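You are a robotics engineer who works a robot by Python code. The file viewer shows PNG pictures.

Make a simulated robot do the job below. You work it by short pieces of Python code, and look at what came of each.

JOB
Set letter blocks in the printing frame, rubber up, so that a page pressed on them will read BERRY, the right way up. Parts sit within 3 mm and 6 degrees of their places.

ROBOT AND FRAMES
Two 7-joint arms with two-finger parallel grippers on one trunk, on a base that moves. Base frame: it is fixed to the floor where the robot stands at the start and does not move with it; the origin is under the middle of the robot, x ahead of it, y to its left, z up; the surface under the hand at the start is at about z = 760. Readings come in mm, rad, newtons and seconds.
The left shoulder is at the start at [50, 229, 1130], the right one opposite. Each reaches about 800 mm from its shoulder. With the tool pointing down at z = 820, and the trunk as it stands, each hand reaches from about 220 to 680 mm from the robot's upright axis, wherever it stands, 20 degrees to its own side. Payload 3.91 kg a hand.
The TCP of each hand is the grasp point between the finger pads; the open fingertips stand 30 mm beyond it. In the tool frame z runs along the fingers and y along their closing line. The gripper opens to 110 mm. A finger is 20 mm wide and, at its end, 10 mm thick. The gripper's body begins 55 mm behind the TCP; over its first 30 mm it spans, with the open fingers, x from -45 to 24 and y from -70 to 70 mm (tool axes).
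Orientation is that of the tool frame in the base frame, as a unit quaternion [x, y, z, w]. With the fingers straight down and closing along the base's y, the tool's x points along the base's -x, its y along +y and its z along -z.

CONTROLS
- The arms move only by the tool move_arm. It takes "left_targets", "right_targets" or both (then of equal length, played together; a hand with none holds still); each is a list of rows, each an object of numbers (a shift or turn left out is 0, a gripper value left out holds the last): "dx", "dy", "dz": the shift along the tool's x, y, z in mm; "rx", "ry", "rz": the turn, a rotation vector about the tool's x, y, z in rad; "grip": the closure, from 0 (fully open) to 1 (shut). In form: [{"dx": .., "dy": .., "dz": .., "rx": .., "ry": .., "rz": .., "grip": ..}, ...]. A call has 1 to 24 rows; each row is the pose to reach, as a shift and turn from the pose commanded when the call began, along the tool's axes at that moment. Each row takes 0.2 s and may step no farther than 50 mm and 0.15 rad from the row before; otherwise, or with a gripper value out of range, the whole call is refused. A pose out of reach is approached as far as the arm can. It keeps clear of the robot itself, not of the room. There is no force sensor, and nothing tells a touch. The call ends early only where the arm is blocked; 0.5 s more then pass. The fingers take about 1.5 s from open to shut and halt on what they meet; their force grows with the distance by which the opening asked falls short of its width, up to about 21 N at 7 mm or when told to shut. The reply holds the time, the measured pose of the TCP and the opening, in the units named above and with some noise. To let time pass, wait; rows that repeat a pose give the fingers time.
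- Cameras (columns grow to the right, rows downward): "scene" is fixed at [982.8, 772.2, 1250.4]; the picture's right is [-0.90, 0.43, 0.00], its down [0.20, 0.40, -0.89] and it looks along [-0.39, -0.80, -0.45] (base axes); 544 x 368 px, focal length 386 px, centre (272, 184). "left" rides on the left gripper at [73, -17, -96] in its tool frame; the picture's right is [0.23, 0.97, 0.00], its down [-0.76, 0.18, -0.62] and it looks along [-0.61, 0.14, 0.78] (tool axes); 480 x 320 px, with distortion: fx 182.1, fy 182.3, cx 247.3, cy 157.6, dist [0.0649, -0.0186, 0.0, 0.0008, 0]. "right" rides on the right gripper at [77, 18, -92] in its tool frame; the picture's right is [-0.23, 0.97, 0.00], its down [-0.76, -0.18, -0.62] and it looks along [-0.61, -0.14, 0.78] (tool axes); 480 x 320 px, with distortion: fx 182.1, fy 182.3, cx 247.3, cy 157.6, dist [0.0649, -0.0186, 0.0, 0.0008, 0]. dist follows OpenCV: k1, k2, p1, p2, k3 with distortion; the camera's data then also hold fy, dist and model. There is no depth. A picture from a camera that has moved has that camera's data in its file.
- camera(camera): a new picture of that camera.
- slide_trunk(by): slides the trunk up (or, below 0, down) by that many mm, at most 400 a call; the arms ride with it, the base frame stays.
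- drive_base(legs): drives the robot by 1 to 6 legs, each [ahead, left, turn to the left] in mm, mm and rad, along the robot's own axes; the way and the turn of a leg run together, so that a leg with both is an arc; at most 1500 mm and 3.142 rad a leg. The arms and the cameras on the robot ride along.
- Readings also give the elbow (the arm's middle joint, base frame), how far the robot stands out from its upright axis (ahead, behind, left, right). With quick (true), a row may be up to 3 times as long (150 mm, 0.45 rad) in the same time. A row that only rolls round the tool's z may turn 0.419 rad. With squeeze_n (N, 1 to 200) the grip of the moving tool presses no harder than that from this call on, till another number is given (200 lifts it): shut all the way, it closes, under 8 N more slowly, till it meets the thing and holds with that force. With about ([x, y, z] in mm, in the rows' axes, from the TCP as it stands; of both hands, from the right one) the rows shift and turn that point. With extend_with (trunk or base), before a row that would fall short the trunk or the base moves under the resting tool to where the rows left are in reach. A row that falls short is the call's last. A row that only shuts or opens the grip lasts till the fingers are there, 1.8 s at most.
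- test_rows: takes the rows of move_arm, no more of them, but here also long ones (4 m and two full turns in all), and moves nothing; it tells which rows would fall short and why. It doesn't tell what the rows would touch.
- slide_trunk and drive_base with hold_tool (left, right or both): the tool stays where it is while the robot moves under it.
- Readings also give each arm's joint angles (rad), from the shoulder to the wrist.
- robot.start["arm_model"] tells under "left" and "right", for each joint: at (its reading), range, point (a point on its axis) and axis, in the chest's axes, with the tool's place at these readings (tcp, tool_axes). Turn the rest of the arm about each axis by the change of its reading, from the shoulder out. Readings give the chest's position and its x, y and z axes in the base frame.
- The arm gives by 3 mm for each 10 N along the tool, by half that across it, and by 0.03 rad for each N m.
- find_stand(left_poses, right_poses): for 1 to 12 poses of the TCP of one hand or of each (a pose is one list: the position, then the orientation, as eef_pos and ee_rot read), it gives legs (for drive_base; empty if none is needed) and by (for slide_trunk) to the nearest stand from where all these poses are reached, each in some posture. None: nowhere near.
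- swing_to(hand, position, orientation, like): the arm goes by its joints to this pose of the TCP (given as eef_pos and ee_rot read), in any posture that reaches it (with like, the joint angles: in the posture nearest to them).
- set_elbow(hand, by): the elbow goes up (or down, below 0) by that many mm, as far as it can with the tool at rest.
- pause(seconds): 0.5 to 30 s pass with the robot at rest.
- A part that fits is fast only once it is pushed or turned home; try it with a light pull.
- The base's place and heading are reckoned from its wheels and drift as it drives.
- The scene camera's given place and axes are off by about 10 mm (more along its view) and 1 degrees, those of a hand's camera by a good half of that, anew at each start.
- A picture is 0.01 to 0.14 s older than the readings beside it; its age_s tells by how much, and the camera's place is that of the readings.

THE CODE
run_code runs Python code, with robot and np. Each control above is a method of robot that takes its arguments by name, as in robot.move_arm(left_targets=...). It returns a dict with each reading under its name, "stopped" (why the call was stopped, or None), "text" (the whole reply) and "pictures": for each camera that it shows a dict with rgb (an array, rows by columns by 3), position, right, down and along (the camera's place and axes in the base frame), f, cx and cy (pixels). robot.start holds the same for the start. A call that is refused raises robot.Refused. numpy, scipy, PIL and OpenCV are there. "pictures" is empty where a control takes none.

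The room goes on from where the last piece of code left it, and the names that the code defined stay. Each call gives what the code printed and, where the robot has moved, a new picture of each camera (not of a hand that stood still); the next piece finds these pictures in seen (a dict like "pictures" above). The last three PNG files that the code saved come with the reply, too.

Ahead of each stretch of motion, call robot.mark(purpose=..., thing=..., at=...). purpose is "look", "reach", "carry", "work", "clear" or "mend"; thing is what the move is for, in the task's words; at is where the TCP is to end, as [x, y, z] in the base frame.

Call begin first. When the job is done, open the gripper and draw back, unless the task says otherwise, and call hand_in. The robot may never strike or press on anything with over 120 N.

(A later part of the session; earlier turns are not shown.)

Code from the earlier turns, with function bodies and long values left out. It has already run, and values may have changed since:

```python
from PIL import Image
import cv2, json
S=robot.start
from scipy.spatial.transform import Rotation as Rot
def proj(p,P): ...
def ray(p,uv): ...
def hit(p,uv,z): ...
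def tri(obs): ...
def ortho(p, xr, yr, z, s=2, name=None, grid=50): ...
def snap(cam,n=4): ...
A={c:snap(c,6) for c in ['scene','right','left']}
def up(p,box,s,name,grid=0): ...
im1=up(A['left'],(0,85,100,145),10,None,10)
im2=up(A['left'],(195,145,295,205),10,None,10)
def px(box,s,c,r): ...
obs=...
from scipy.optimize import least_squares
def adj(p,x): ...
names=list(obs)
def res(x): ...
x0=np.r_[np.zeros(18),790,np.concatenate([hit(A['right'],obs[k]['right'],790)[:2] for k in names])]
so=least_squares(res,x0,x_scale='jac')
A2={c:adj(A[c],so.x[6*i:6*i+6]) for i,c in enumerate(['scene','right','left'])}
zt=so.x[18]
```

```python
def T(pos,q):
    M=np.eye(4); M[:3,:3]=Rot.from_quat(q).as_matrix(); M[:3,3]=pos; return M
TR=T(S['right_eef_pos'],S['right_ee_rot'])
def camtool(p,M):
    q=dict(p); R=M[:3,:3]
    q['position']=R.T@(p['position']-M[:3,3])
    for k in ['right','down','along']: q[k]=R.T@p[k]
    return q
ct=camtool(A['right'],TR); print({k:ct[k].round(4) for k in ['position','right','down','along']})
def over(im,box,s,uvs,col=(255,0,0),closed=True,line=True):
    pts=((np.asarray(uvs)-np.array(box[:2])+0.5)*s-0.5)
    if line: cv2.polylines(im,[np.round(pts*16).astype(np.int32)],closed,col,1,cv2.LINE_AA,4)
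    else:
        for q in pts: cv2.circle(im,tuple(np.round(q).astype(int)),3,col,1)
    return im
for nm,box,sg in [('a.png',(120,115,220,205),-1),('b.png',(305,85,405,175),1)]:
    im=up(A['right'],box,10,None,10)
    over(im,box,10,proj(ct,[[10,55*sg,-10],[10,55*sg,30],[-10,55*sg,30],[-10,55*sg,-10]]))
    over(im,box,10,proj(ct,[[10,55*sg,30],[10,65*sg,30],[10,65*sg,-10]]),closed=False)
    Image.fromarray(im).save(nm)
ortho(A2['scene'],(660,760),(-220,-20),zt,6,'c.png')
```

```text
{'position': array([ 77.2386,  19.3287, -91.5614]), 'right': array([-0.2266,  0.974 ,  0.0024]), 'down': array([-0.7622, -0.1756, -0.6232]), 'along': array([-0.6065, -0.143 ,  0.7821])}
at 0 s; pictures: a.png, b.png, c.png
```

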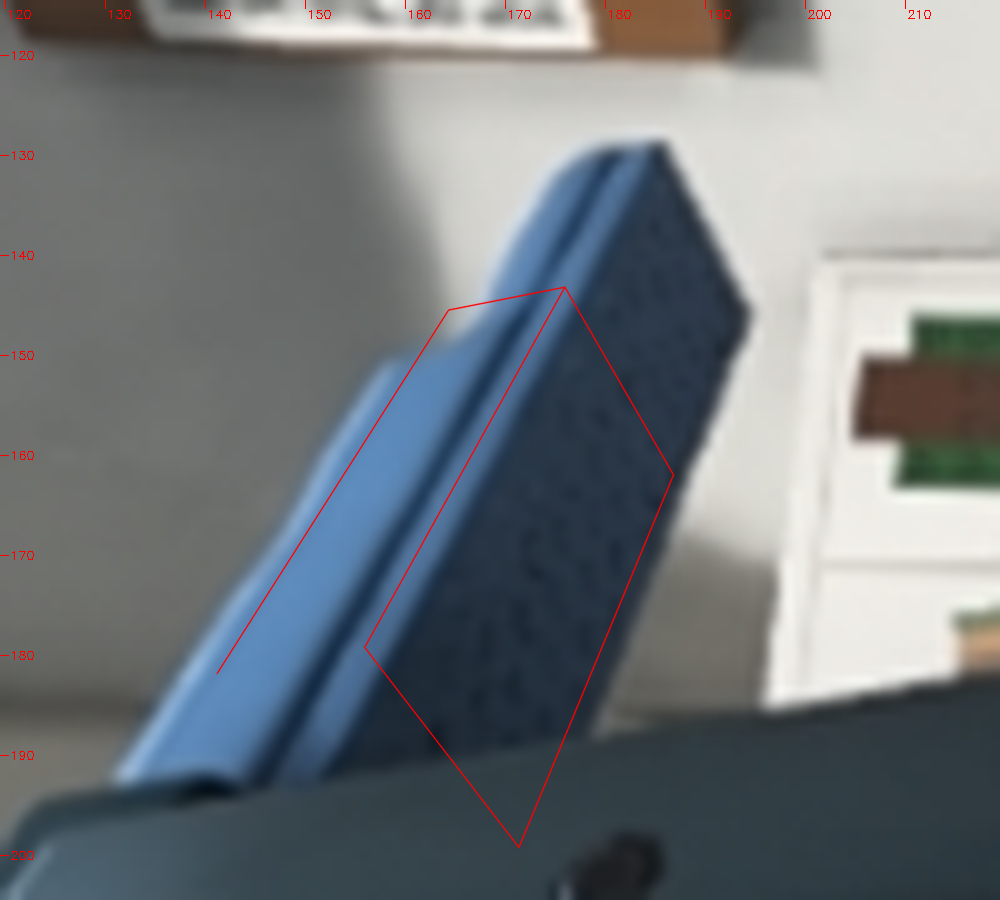

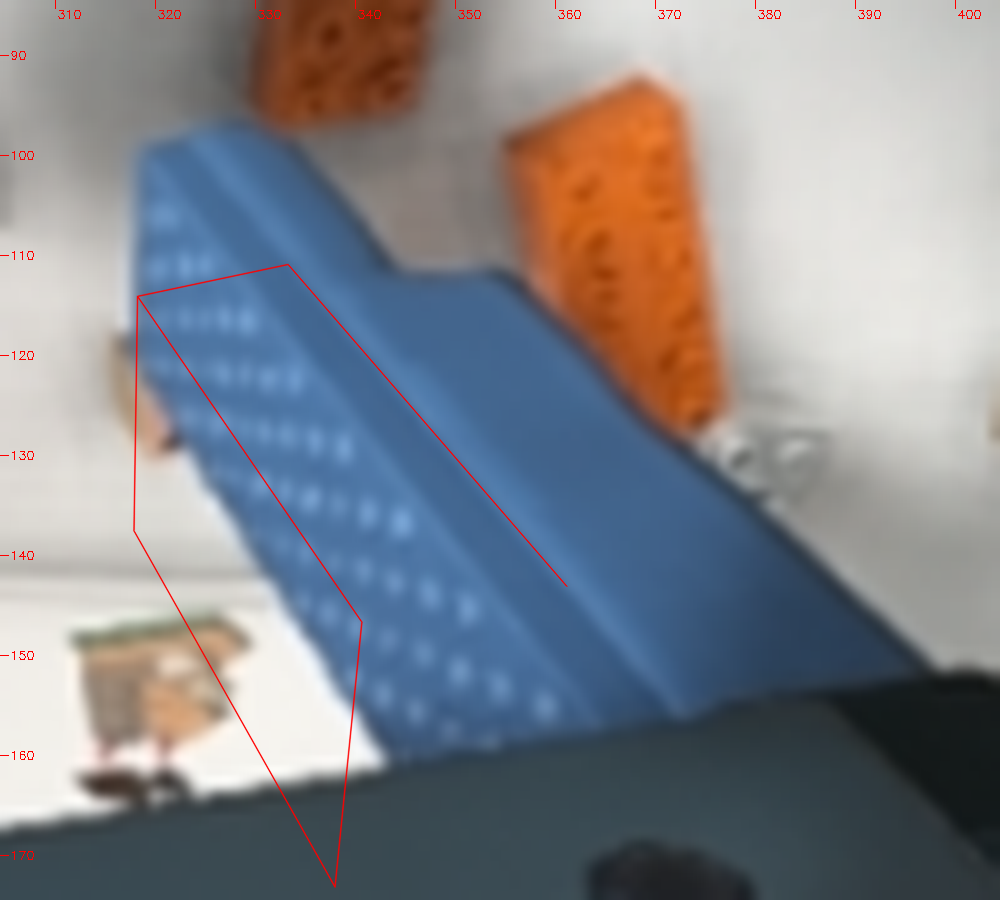

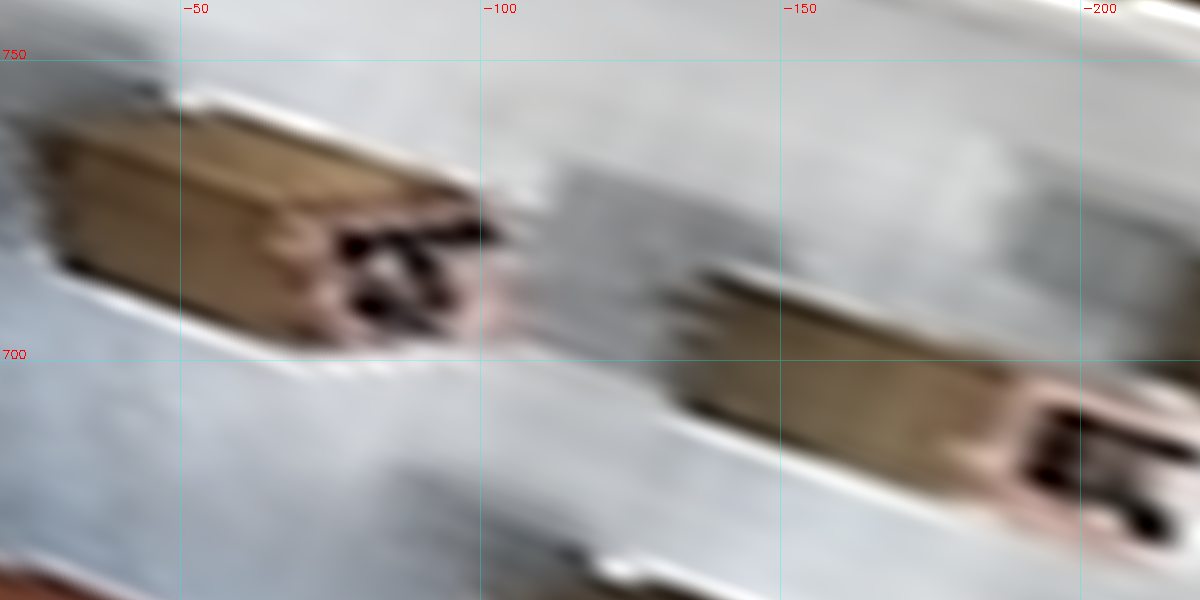

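```python
TL=T(S['left_eef_pos'],S['left_ee_rot'])
cl=camtool(A['left'],TL); print({k:cl[k].round(4) for k in ['position','right','down','along']})
ims=[]
for box,sg in [((110,85,200,175),-1),((295,120,385,210),1)]:
    im=up(A['left'],box,9,None,10)
    over(im,box,9,proj(cl,[[10,55*sg,-10],[10,55*sg,30],[-10,55*sg,30],[-10,55*sg,-10]]))
    ims.append(im)
Image.fromarray(np.hstack(ims)).save('a.png')
ims=[]
for box,M in [((235,0,295,80),TR),((325,65,395,145),TL)]:
    im=up(A['scene'],box,11,None,10)
    for sg in (-1,1):
        pts=np.array([[10,55*sg,-55],[10,55*sg,30],[-10,55*sg,30],[-10,55*sg,-55]])@M[:3,:3].T+M[:3,3]
        over(im,box,11,proj(A2['scene'],pts))
    ims.append(im)
Image.fromarray(np.hstack(ims)).save('b.png')
def hity(p,uv,y):
    d=ray(p,uv); t=(y-p['position'][1])/d[1]; return (p['position']+d*t).round(1)
for uv,y in [((185.8,128.5),-55),((194.7,145.8),-55),((318.2,98.8),55),((317.6,119.5),55)]: print(hity(ct,uv,y))
```

```text
{'position': array([ 71.2   , -17.192 , -95.9658]), 'right': array([ 0.2294,  0.9734, -0.0025]), 'down': array([-0.7612,  0.1778, -0.6237]), 'along': array([-0.6066,  0.1451,  0.7817])}
[  8.2 -55.   56.6]
[-11.7 -55.   56.8]
[21.  55.  30.8]
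[ 5.1 55.  31.3]
at 0 s; pictures: a.png, b.png
```

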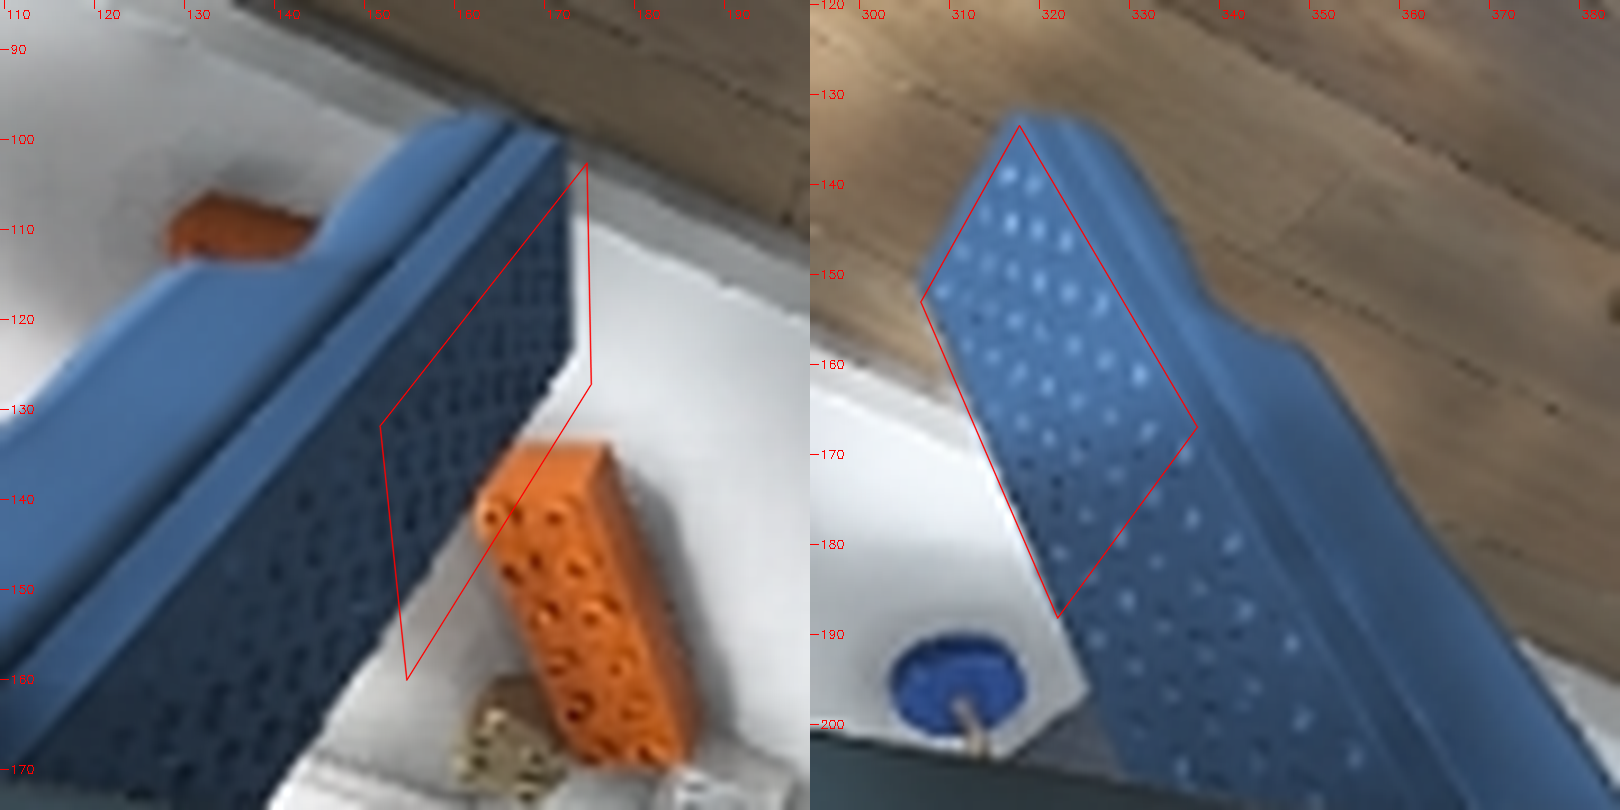

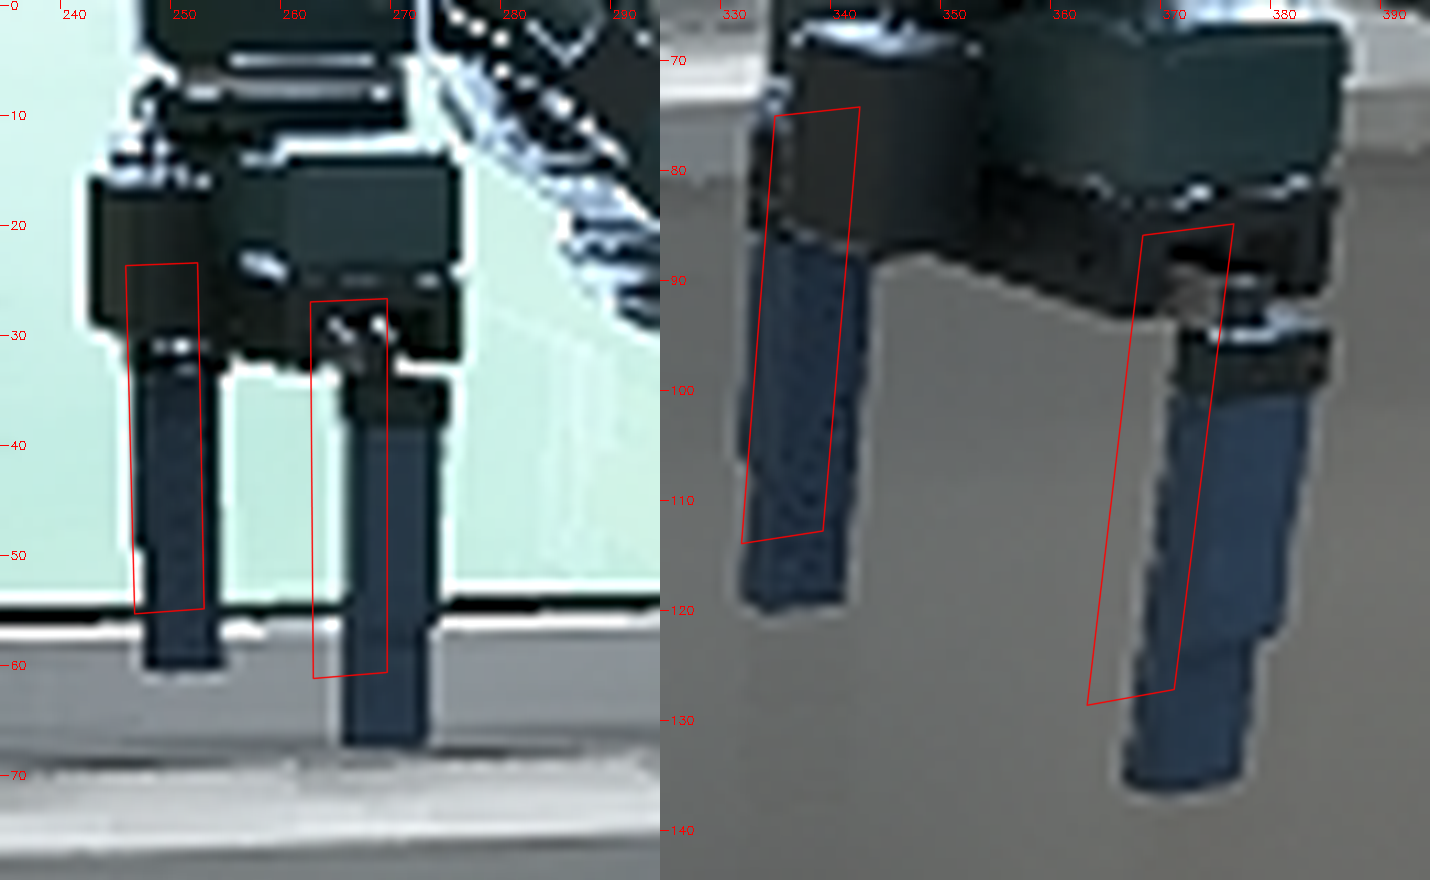

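```python
im1=up(A['right'],(90,160,430,250),5,None,10); im2=up(A['left'],(80,170,420,260),5,None,10)
Image.fromarray(np.vstack([im1,im2])).save('a.png')
ims=[up(A['right'],(165,120,205,160),20,None,5),up(A['right'],(305,90,345,130),20,None,5)]
ims2=[up(A['left'],(145,90,185,130),20,None,5),up(A['left'],(295,122,335,162),20,None,5)]
Image.fromarray(np.hstack(ims)).save('b.png');Image.fromarray(np.hstack(ims2)).save('c.png')
```

```text
at 0 s; pictures: a.png, b.png, c.png
```

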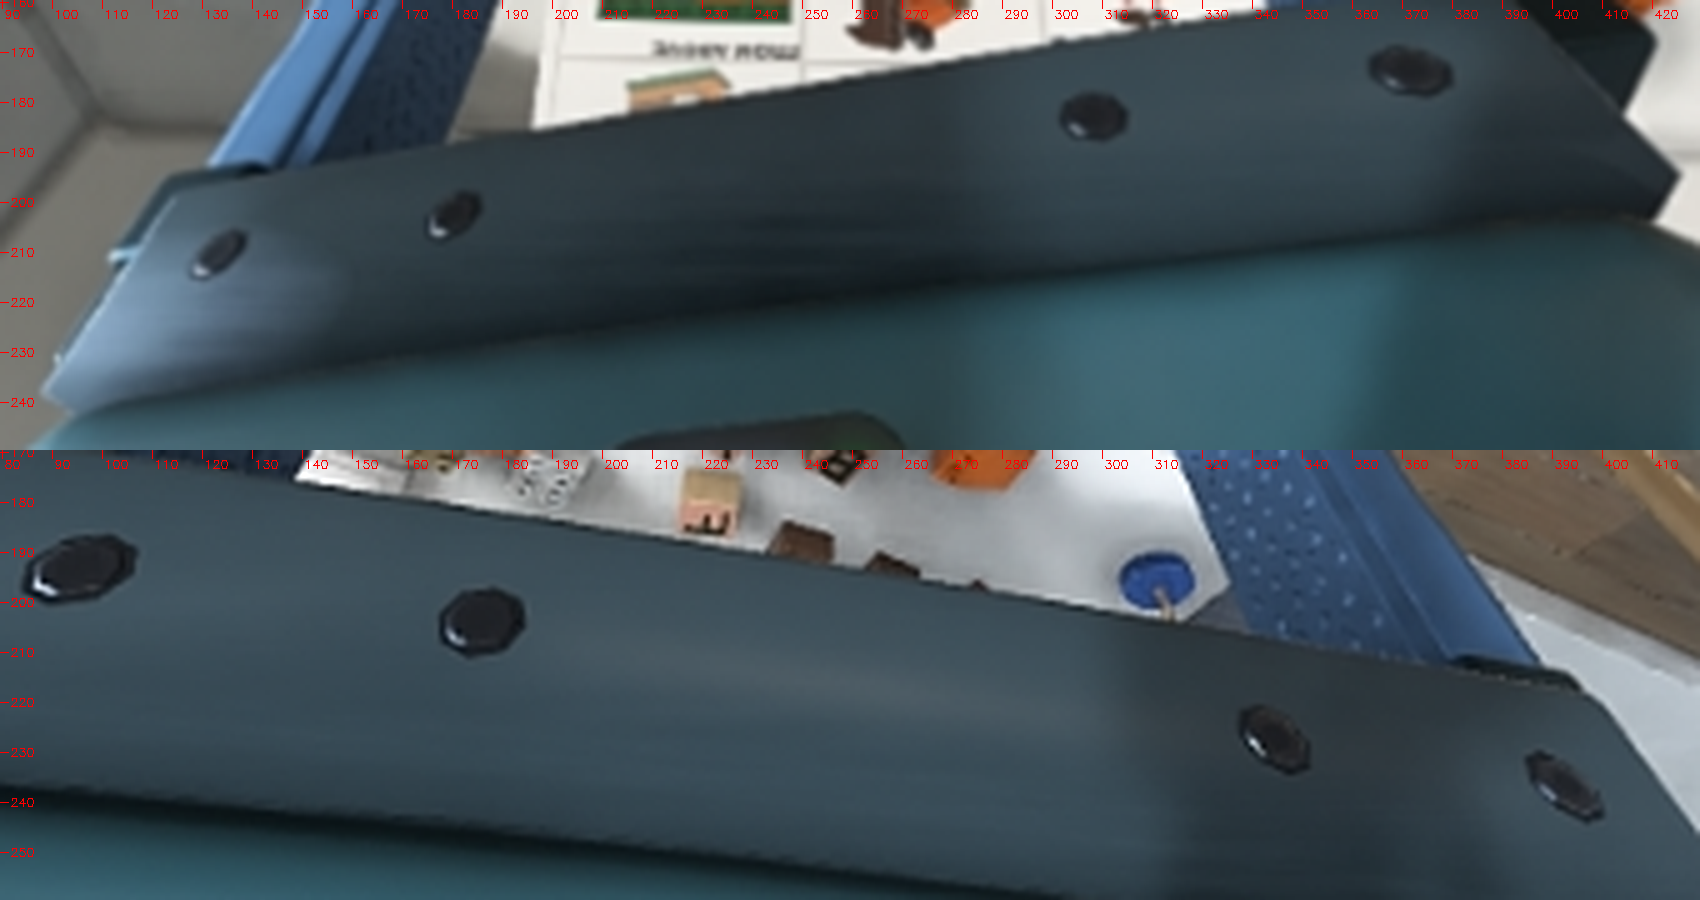

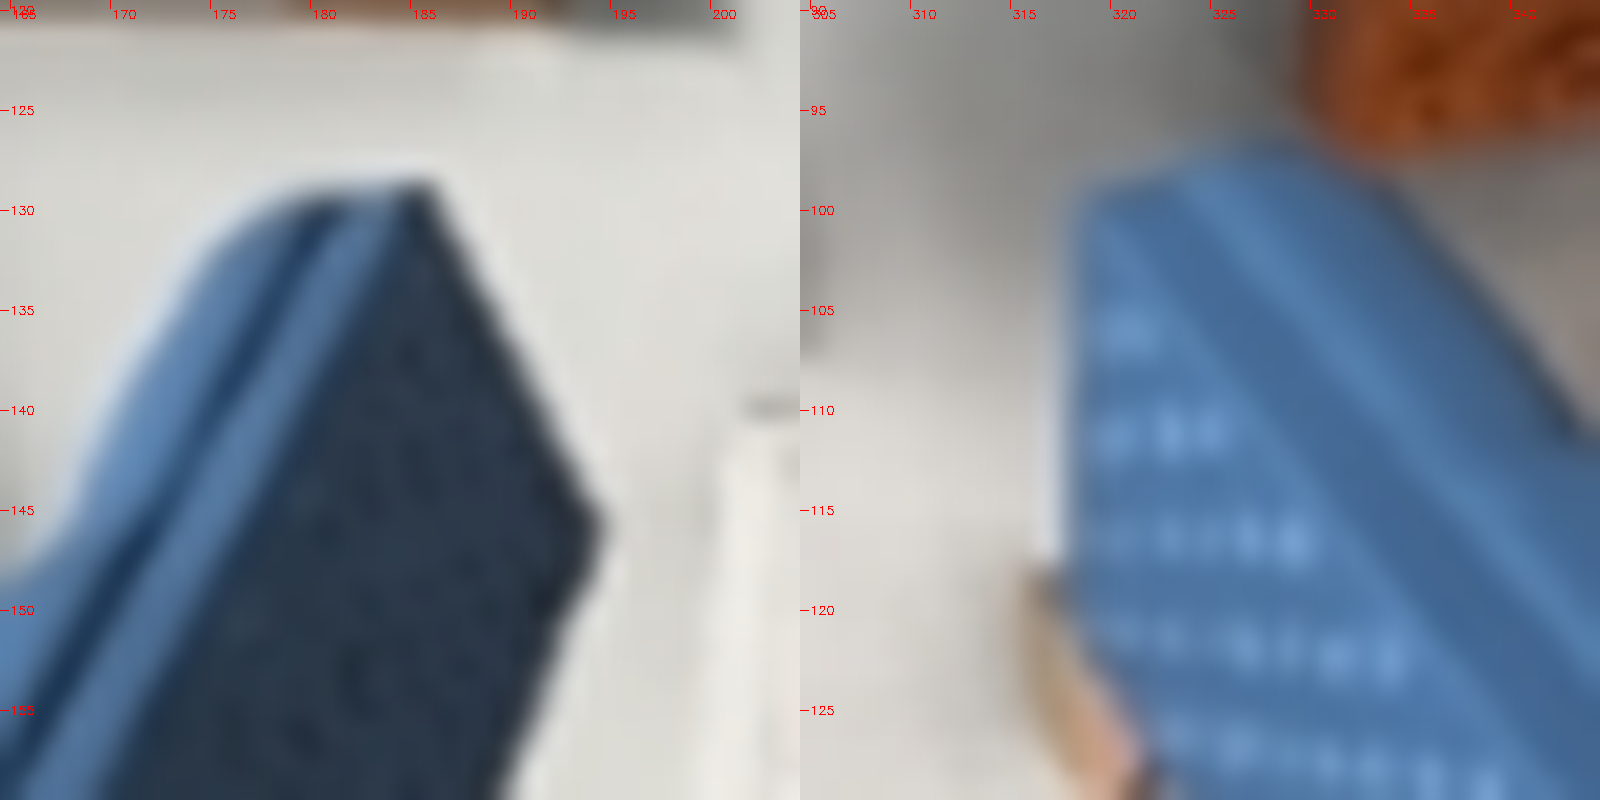

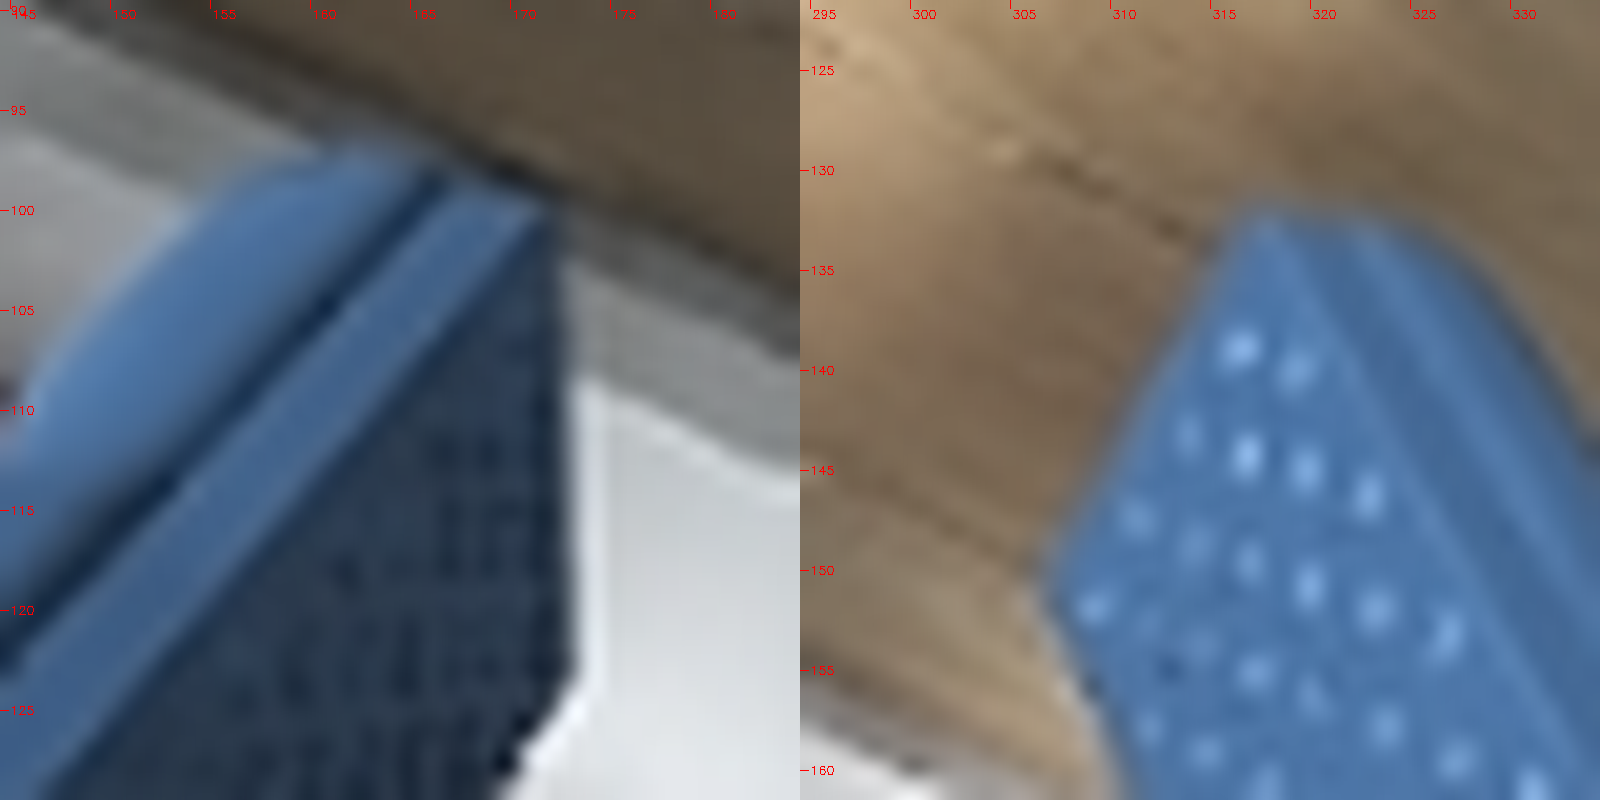

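```python
tipobs={'right':{(1,-1):px((165,120),20,428,174),(-1,-1):px((165,120),20,610,527),(1,1):px((305,90),20,1073-800,190),(-1,1):px((305,90),20,1064-800,603)},
 'left':{(1,-1):px((145,90),20,556,207),(-1,-1):px((145,90),20,582,680),(1,1):px((295,122),20,1250-800,198),(-1,1):px((295,122),20,1033-800,575)}}
scr={'right':[px((90,160),5,219,254),px((90,160),5,454,215),px((90,160),5,1093,116),px((90,160),5,1410,71)],
     'left':[px((80,170),5,80,569-450),px((80,170),5,482,622-450),px((80,170),5,1274,739-450),px((80,170),5,1565,787-450)]}
# finger tips in scene picture (centre of the tips' lower edges)
sct=[(TR,-1,px((235,0),11,186,670)),(TR,1,px((235,0),11,385,745)),(TL,-1,px((325,65),11,795-660,606)),(TL,1,px((325,65),11,1182-660,788))]
CT0={'right':ct,'left':cl}
def world(c,M):
    q=dict(c); R=M[:3,:3]
    q['position']=R@c['position']+M[:3,3]
    for k in ['right','down','along']: q[k]=R@c[k]
    return q
def res(x,pr=False):
    cs=adj(A['scene'],x[:6]); C={'right':adj(ct,x[6:12]),'left':adj(cl,x[12:18])}
    cams={'scene':cs,'right':world(C['right'],TR),'left':world(C['left'],TL)}
    r=[]
    for j,k in enumerate(names):
        P=np.array([x[19+2*j],x[20+2*j],x[18]])
        for c in obs[k]: r+=list((proj(cams[c],P)-obs[k][c])/0.4)
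    xs,y1,y2,zs,hw,hy,zt_=x[31:38]
    for c in C:
        for (sx,sy),uv in tipobs[c].items(): r+=list((proj(C[c],[sx*hw,sy*hy,zt_])-uv)/0.4)
        for y,uv in zip([-y2,-y1,y1,y2],scr[c]): r+=list((proj(C[c],[xs,y,zs])-uv)/0.4)
    for M,sg,uv in sct: r+=list((proj(cs,M[:3,:3]@np.array([0,sg*59,zt_])+M[:3,3])-uv)/0.8)
    r+=[(hw-10)/1,(hy-55)/0.4,(zt_-30)/0.5]
    for i,(sp,sr) in enumerate([(10,0.015),(6,0.01),(6,0.01)]):
        r+=list(x[6*i:6*i+3]/sp)+list(x[6*i+3:6*i+6]/sr)
    return np.array(r)
x0=np.r_[so.x*np.r_[np.zeros(18),np.ones(13)],24,25,50,-45,10,55,30]
s2=least_squares(res,x0,x_scale='jac'); x=s2.x
np.set_printoptions(suppress=True,linewidth=160)
sd=np.sqrt(np.diag(np.linalg.inv(s2.jac.T@s2.jac)))
print(s2.cost,'\n',x[:18].reshape(3,6).round(4),'\n',sd[:18].reshape(3,6).round(4),x[18],sd[18],dict(zip(names,x[19:31].reshape(-1,2).round(1))),x[31:].round(2))
print(s2.fun.round(1))
CS=adj(A['scene'],x[:6]); CR=adj(ct,x[6:12]); CL=adj(cl,x[12:18])
print(CR['position'],CL['position'])
```

```text
21.362808660433952 
 [[  6.3799 -11.9005  11.7748   0.0109   0.0083  -0.0159]
 [ -2.5577  -4.5416 -17.1762   0.0014  -0.0061   0.0035]
 [ -1.324    2.6129   0.0072   0.0088  -0.0067  -0.    ]] 
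 [[4.6694 3.4301 4.4188 0.0031 0.0053 0.0029]
 [0.8568 0.367  1.1291 0.0016 0.0049 0.0019]
 [0.7828 0.3429 1.041  0.0015 0.0052 0.0017]] 784.0248290042049 1.8109921562762765 {'E': array([ 631.6, -174.6]), 'R1': array([ 683.2, -209. ]), 'K': array([ 684.9, -292.5]), 'Y': array([714.5, 132.7]), 'B': array([718. , 192.8]), 'F': array([778.6, 132.7])} [ 23.12  24.68  44.99 -63.49   9.37  55.05  30.15]
[ 0.6  0.1 -0.6  0.1  0.1  0.6  0.2 -0.3 -0.3  0.2 -0.1  0.4 -0.4 -0.2  0.1  0.3  0.3  0.4 -0.7 -0.6  0.3  1.   0.3  0.1 -0.7 -0.9  0.7  0.7 -0.3 -0.   0.5
  0.1 -0.1 -0.1 -0.2 -0.6  0.9 -0.1  0.5 -0.7  0.4  0.3  0.7  2.7 -0.6 -0.1 -0.4  0.  -0.  -0.1 -0.  -0.5  1.1 -0.8 -0.4 -1.3  0.   0.2  1.2 -0.2 -0.2  0.5
  0.3  0.1  0.   0.2 -0.8 -0.3  0.4 -0.7  0.  -0.8  0.5 -0.  -0.8 -0.1 -0.6  0.1  0.3  0.6 -1.2  1.2  0.7  0.6 -1.1 -0.4 -0.8 -2.9  0.1 -0.6  0.4 -0.2  0.4
  0.   0.9 -0.7 -0. ]
[  74.68097463   14.7871105  -108.73753106] [ 69.87601171 -14.57910079 -95.95864911]
at 0 s; pictures: none, as the robot has not moved
```

```python
V={'scene':CS,'right':world(CR,TR),'left':world(CL,TL)}
def cub(cx,cy,yaw,w,d,z0,z1):
    # yaw: direction of letter's top (deg); d along top dir, w across
    a=np.radians(yaw); t=np.array([np.cos(a),np.sin(a)]); r=np.array([t[1],-t[0]])
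    c=[np.array([cx,cy])+t*sd_*d/2+r*sw*w/2 for sd_,sw in [(1,-1),(1,1),(-1,1),(-1,-1)]]
    return np.array([[*q,z1] for q in c]+[[*q,z0] for q in c])
def drawcub(im,box,s,p,C,col=(255,0,0)):
    uv=proj(p,C); over(im,box,s,uv[:4],col); over(im,box,s,uv[4:],(0,0,255))
    for i in range(4): over(im,box,s,uv[[i,i+4]],(0,200,0),closed=False)
b=(160,220)
for nm,pts in {'R2':[(104,782),(219,776),(210,898),(86,903)],'B':[(668,212),(775,208),(782,262),(669,268)],'Y':[(596,103),(697,100),(700,146),(597,150)]}.items():
    P=hit(CS,np.array([px(b,7,*q) for q in pts]),784); print(nm,P.round(1),P.mean(0),np.linalg.norm(P-np.roll(P,1,0),axis=1).round(1))
def height(p,top,bot,zt=784):
    P=hit(p,top,zt); zs=np.arange(700,800,.1); e=[np.linalg.norm(proj(p,[P[0],P[1],z])-bot) for z in zs]; return zs[np.argmin(e)].round(1),np.min(e).round(2)
print(height(CS,px(b,7,86,903),px(b,7,95,991)),height(CS,px(b,7,669,268),px(b,7,670,342)),height(CS,px(b,7,597,150),px(b,7,599,226)))
print(height(V['left'],px((0,85),10,765,157),px((0,85),10,860,108)),height(V['left'],px((0,85),10,700,395),px((0,85),10,800,345)))
# frame corners
fr={'nl':(px((100,75),12,1045,178),px((180,120),10,518,258)),'fl':(px((100,75),12,1115,556),px((180,120),10,287,272)),'fr':(px((100,75),12,268,524),px((180,120),10,252,102)),'nr':(px((100,75),12,98,160),px((180,120),10,462,92))}
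for k,(a_,b_) in fr.items(): print(k,tri([(V['right'],a_),(CS,b_)]))
print(height(CS,px((180,120),10,518,258),px((180,120),10,518,310),778))
ortho(V['right'],(480,660),(-600,-360),778,6,'a.png',grid=20)
ortho(CS,(640,1000),(80,480),784,3,'b.png',grid=50)
ortho(V['left'],(590,790),(-320,240),784,3,'c.png',grid=50)
```

```text
R2 [[926.5 311.  784. ]
 [903.1 320.6 784. ]
 [914.  351.5 784. ]
 [937.8 341.3 784. ]] [920.3671478  331.09335125 784.        ] [32.3 25.2 32.8 25.9]
B [[727.5 175.5 784. ]
 [698.6 187.4 784. ]
 [708.1 210.9 784. ]
 [738.1 199.4 784. ]] [718.06754038 193.30130496 784.        ] [26.1 31.3 25.4 32.1]
Y [[724.6 115.2 784. ]
 [695.7 127.2 784. ]
 [705.2 149.8 784. ]
 [734.1 138.2 784. ]] [714.89774323 132.59093953 784.        ] [24.9 31.3 24.4 31.1]
(np.float64(756.9), np.float64(0.64)) (np.float64(757.5), np.float64(0.03)) (np.float64(755.7), np.float64(0.01))
(np.float64(758.7), np.float64(0.01)) (np.float64(757.8), np.float64(1.07))
nl (array([ 550.267906  , -409.73786667,  774.96158913]), [array([-0. ,  0.3]), array([0.2, 0.1])])
fl (array([ 627.10575131, -429.85247673,  775.7330197 ]), [array([ 0. , -0.1]), array([-0., -0.])])
fr (array([ 582.42944878, -602.79145224,  774.6520352 ]), [array([-0.1,  0.5]), array([0.3, 0.2])])
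nr (array([ 507.51308927, -581.1423229 ,  775.81769728]), [array([ 0. , -0.3]), array([-0.1, -0.1])])
(np.float64(758.9), np.float64(0.21))
at 0 s; pictures: a.png, b.png, c.png
```

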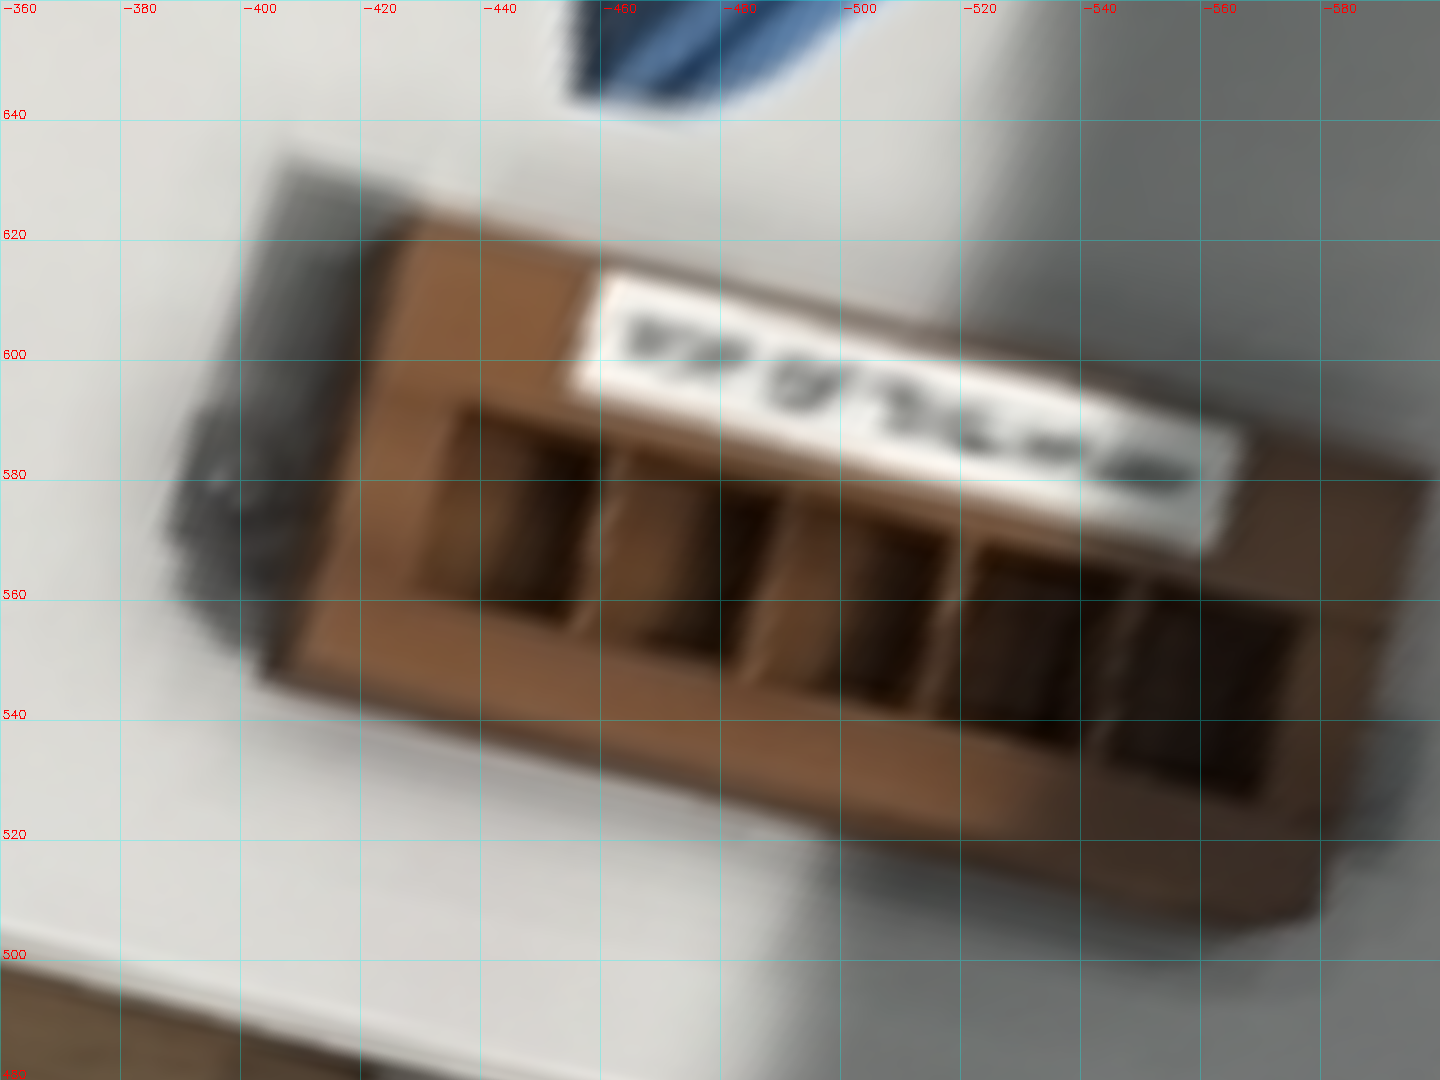

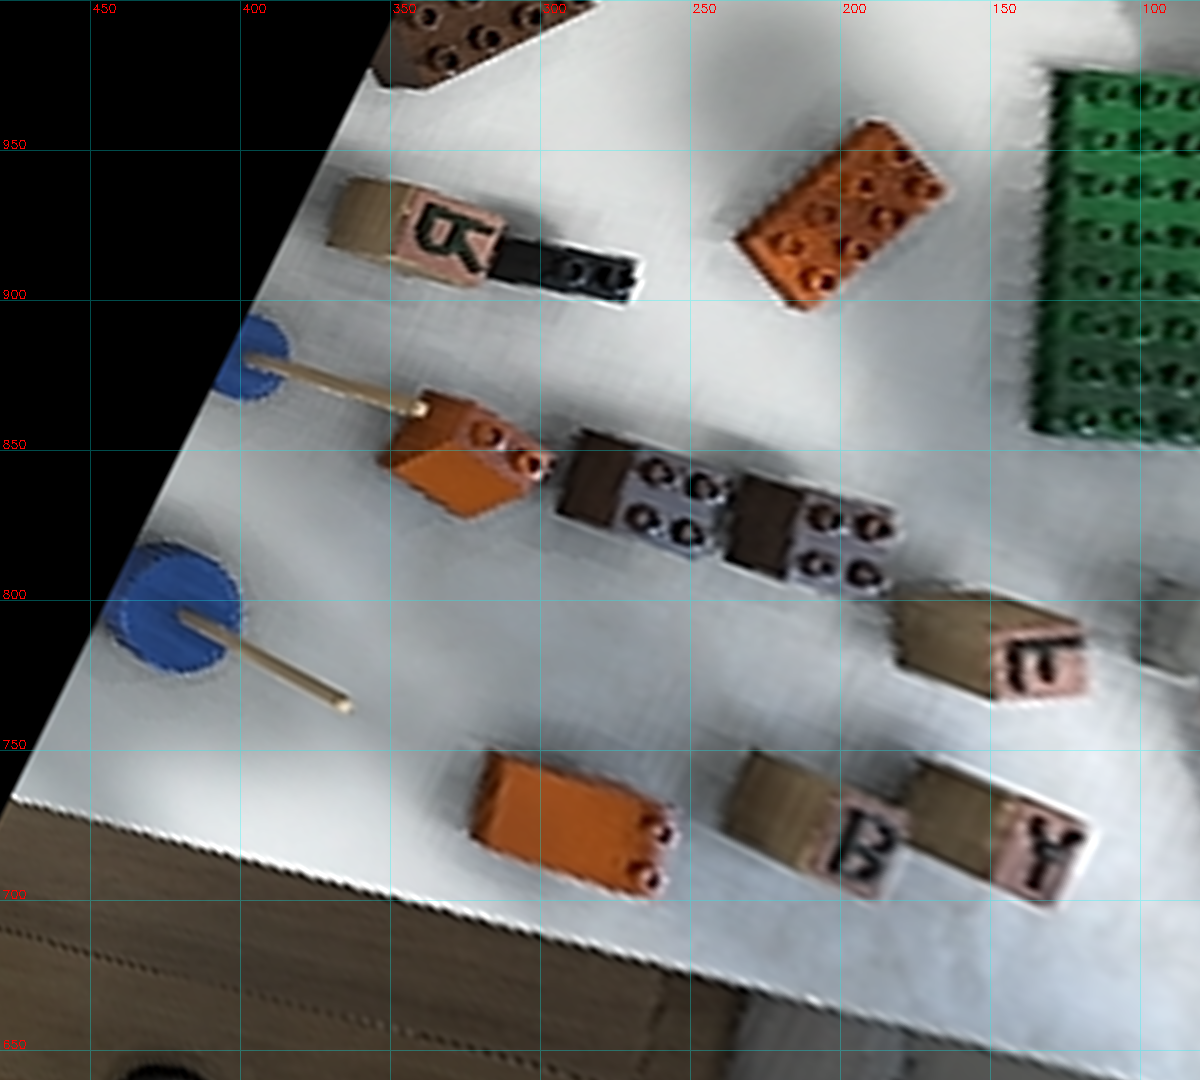

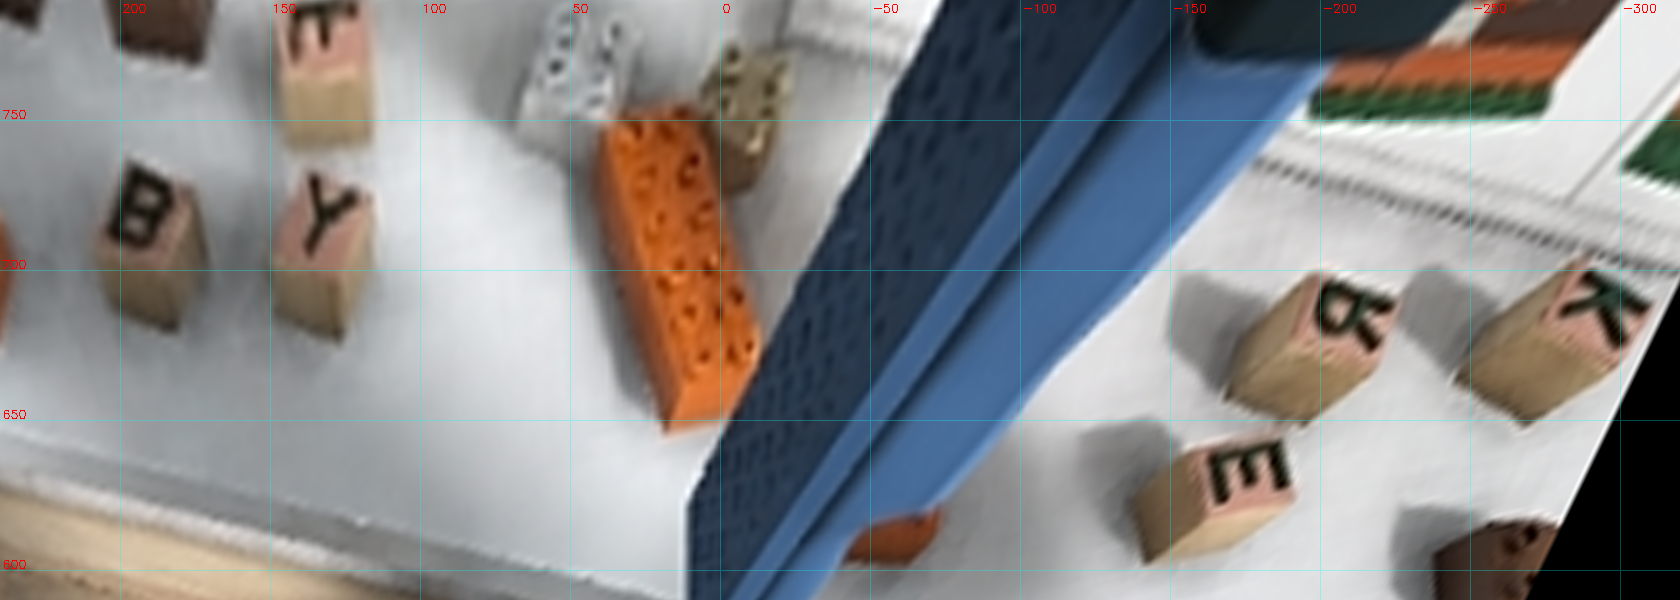

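```python
TH=np.radians(-14.0)
ev=np.array([np.cos(TH),np.sin(TH)]); eu=np.array([-np.sin(TH),np.cos(TH)])
def vu(P): P=np.asarray(P); return np.array([P[...,:2]@ev,P[...,:2]@eu]).T
def xy(v,u): return ev*v+eu*u
for uv in [(234.5,121),(275,211),(337,366)]:
    P=hit(CS,uv,757); print('edge',P.round(),vu(P).round())
for uv in [(363,318),(407,360)]: print('toe',hit(CS,uv,10).round())
for uv,y in [((346,235),-110),((403,280),110),((375,195),-110),((440,205),110),((420,135),0)]: print('knee',hity(CS,uv,y))
for uv in [(190,219),(190,153)]: P=hit(CS,uv,760); print('easel',P.round(),vu(P).round())
def Qy(psi): return (Rot.from_euler('z',psi,degrees=True)*Rot.from_quat([0,1,0,0])).as_quat()
def pose(x,y,z,psi): return [float(x),float(y),float(z)]+[float(a) for a in Qy(psi)]
pR2=pose(920,331,804,-20)
others=[pose(718,193,804,65),pose(715,133,804,-113),pose(632,-175,804,8),pose(683,-209,804,-15),pose(572,-446,806,-104),pose(544,-560,806,-104)]
for ps in [[pR2],others,others+[pR2]]:
    try: r=robot.find_stand(right_poses=ps); print(r['text'])
    except Exception as e: print(e)
up(A['scene'],(330,100,544,368),4,'a.png',20)
```

```text
edge [ 420. -710.  757.] [ 579. -587.]
edge [600.  17. 757.] [578. 162.]
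edge [721. 458. 757.] [589. 618.]
toe [  88. -135.   10.]
toe [ 70. 106.  10.]
knee [ 254.6 -110.   501.5]
knee [191.5 110.  449.6]
knee [ 149.6 -110.   634.4]
knee [103.  110.  698.9]
knee [116.4   0.  881.4]
easel [805. -34. 760.] [789. 162.]
easel [ 689. -439.  760.] [ 775. -259.]
legs: [[450.0, 375.0, 0.0]]
by: 0.0
legs: [[375.0, 75.0, 0.0]]
by: 0.0
legs: [[375.0, 150.0, 0.0], [0.0, 0.0, 0.524]]
by: 0.0
at 0 s; pictures: scene, a.png
```

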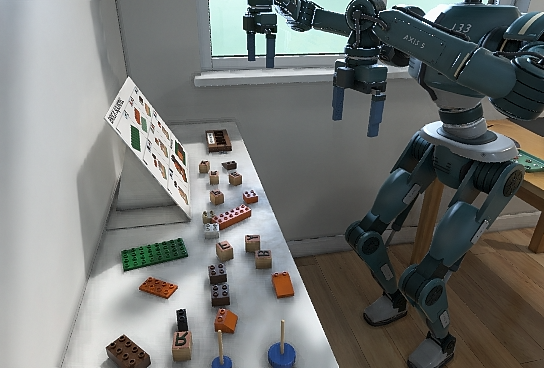

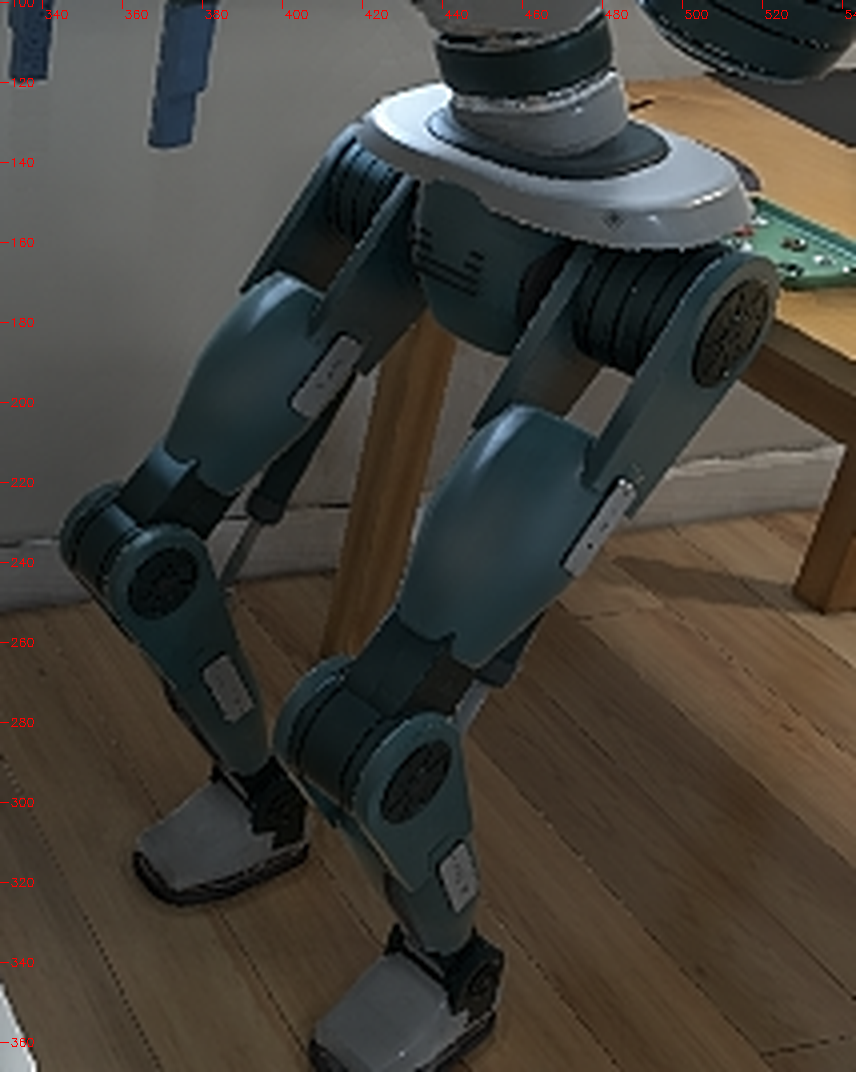

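```python
AM=S['arm_model']
def fk(q,arm='right'):
    m=AM[arm]; R=np.eye(3); t=np.zeros(3); pts=[]
    for i in range(7):
        p=np.array(m['point'][i]); a=np.array(m['axis'][i]); a=a/np.linalg.norm(a)
        pts.append(R@p+t)
        Ri=Rot.from_rotvec(a*(q[i]-m['at'][i])).as_matrix()
        t=t+R@(p-Ri@p); R=R@Ri
    return R@np.array(m['tcp'])+t, R@np.array(m['tool_axes']).T, pts
def ik(P,psi,stand,q0=None,arm='right',zc=1129.4,j2=None):
    x,y,h=stand; Rz=Rot.from_euler('z',-h,degrees=True).as_matrix()
    Pc=Rz@(np.array(P)-[x,y,zc]); Rc=Rz@Rot.from_quat(Qy(psi)).as_matrix()
    qr=np.array(AM[arm]['at']) if q0 is None else np.array(q0)
    def f(q):
        p,R,pts=fk(q,arm)
        return np.r_[(p-Pc),200*Rot.from_matrix(R@Rc.T).as_rotvec(),(q[2]-(-1.1 if j2 is None else j2))*1.0]
    rg=np.array(AM[arm]['range']); lo=rg[:,0].copy(); hi=rg[:,1].copy(); lo[6]=-10; hi[6]=10
    q=qr.copy(); q[6]=-2.42-np.radians(psi-h) if arm=='right' else 1.07+np.radians(psi-h)
    s=least_squares(f,np.clip(q,lo+.01,hi-.01),bounds=(lo,hi))
    return s.x,np.linalg.norm(s.fun[:6]),fk(s.x,arm)[2][3]
for nm,st in [('st1',(*xy(300,640),-14)),('st1b',(*xy(300,560),0))]:
    for P,psi in [((920,331,804),-20),((920,331,900),-20),((920,331,900),-104)]:
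        q,e,el=ik(P,psi,st); print(nm,np.round(st),P,psi,q.round(2),round(e,1),el.round())
for st in [(*xy(280,230),-14),(*xy(280,180),0)]:
  for nm,P,psi in [('B',(718,193,804),68),('B',(718,193,804),-112),('Y',(715,133,804),-112),('E',(632,-175,804),8),('R',(683,-209,804),-15),('pY',(575,-447,806),-104),('pB',(546,-561,806),-104),('pB',(546,-561,806),-284),('pB',(546,-561,900),-104)]:
    q,e,el=ik(P,psi,st); print(np.round(st),nm,psi,q.round(2),round(e,1),el.round())
```

```text
st1 [446. 548. -14.] (920, 331, 804) -20 [ 0.99  0.33 -1.1   1.36 -2.16  1.68 -2.17] 0.0 [ 305. -313. -156.]
st1 [446. 548. -14.] (920, 331, 900) -20 [ 1.17  0.36 -1.1   1.45 -1.99  1.82 -2.09] 0.0 [ 326. -323. -106.]
st1 [446. 548. -14.] (920, 331, 900) -104 [ 1.17  0.36 -1.1   1.45 -1.99  1.82 -0.63] 0.0 [ 326. -323. -106.]
st1b [427. 471.   0.] (920, 331, 804) -20 [ 0.96  0.48 -1.1   1.51 -2.12  1.67 -1.93] 0.0 [ 287. -357. -155.]
st1b [427. 471.   0.] (920, 331, 900) -20 [ 1.15  0.52 -1.1   1.6  -1.94  1.82 -1.84] 0.0 [ 308. -367. -105.]
st1b [427. 471.   0.] (920, 331, 900) -104 [ 1.15  0.52 -1.1   1.6  -1.94  1.82 -0.38] 0.0 [ 308. -367. -105.]
[327. 155. -14.] B 68 [ 0.76 -0.24 -1.1   1.36 -2.55  1.88 -3.35] 0.0 [ 260. -139. -210.]
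[327. 155. -14.] B -112 [ 0.76 -0.24 -1.1   1.36 -2.55  1.88 -0.21] 0.0 [ 260. -139. -210.]
[327. 155. -14.] Y -112 [ 0.77 -0.05 -1.1   1.53 -2.45  1.89 -0.21] 0.0 [ 271. -196. -216.]
[327. 155. -14.] E 8 [ 0.79  1.   -1.1   2.04 -2.02  1.56 -2.58] 0.0 [ 186. -480. -123.]
[327. 155. -14.] R -15 [ 0.87  0.93 -1.1   1.81 -1.98  1.55 -2.34] 0.0 [ 208. -467. -122.]
[327. 155. -14.] pY -104 [ 0.78  1.42 -1.1   1.53 -1.67  1.26 -1.47] 0.0 [ 101. -533.  -38.]
[327. 155. -14.] pB -104 [ 0.85  1.35 -1.1   1.04 -1.58  1.29 -1.91] 0.0 [ 120. -527.  -50.]
[327. 155. -14.] pB -284 [ 0.85  1.35 -1.1   1.04 -1.58  1.29  1.23] 0.0 [ 120. -527.  -50.]
[327. 155. -14.] pB -104 [ 1.06  1.44 -1.1   1.15 -1.62  1.51 -1.87] 0.0 [ 106. -534.  -21.]
[315. 107.   0.] B 68 [ 0.82 -0.1  -1.1   1.4  -2.44  1.85 -3.14] 0.0 [ 280. -180. -203.]
[315. 107.   0.] B -112 [ 0.82 -0.1  -1.1   1.4  -2.44  1.85 -0.  ] 0.0 [ 280. -180. -203.]
[315. 107.   0.] Y -112 [ 0.8   0.09 -1.1   1.6  -2.37  1.87  0.01] 0.0 [ 280. -240. -209.]
[315. 107.   0.] E 8 [ 0.68  1.23 -1.1   2.23 -2.02  1.44 -2.32] 0.0 [ 133. -515.  -88.]
[315. 107.   0.] R -15 [ 0.77  1.2  -1.1   2.03 -1.94  1.43 -2.09] 0.0 [ 145. -512.  -86.]
[315. 107.   0.] pY -104 [ 0.39  1.84 -1.1   1.81 -1.45  0.85 -1.33] 0.0 [  34. -533.   64.]
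[315. 107.   0.] pB -104 [ 0.25  1.82 -1.1   1.4  -1.06  0.84 -1.87] 0.0 [  44. -534.   60.]
[315. 107.   0.] pB -284 [ 0.25  1.82 -1.1   1.4  -1.06  0.84  1.27] 0.0 [  44. -534.   60.]
[315. 107.   0.] pB -104 [ 0.47  1.98 -1.1   1.49 -1.09  1.05 -1.85] 0.0 [  10. -520.  101.]
at 0 s; pictures: none, as the robot has not moved
```

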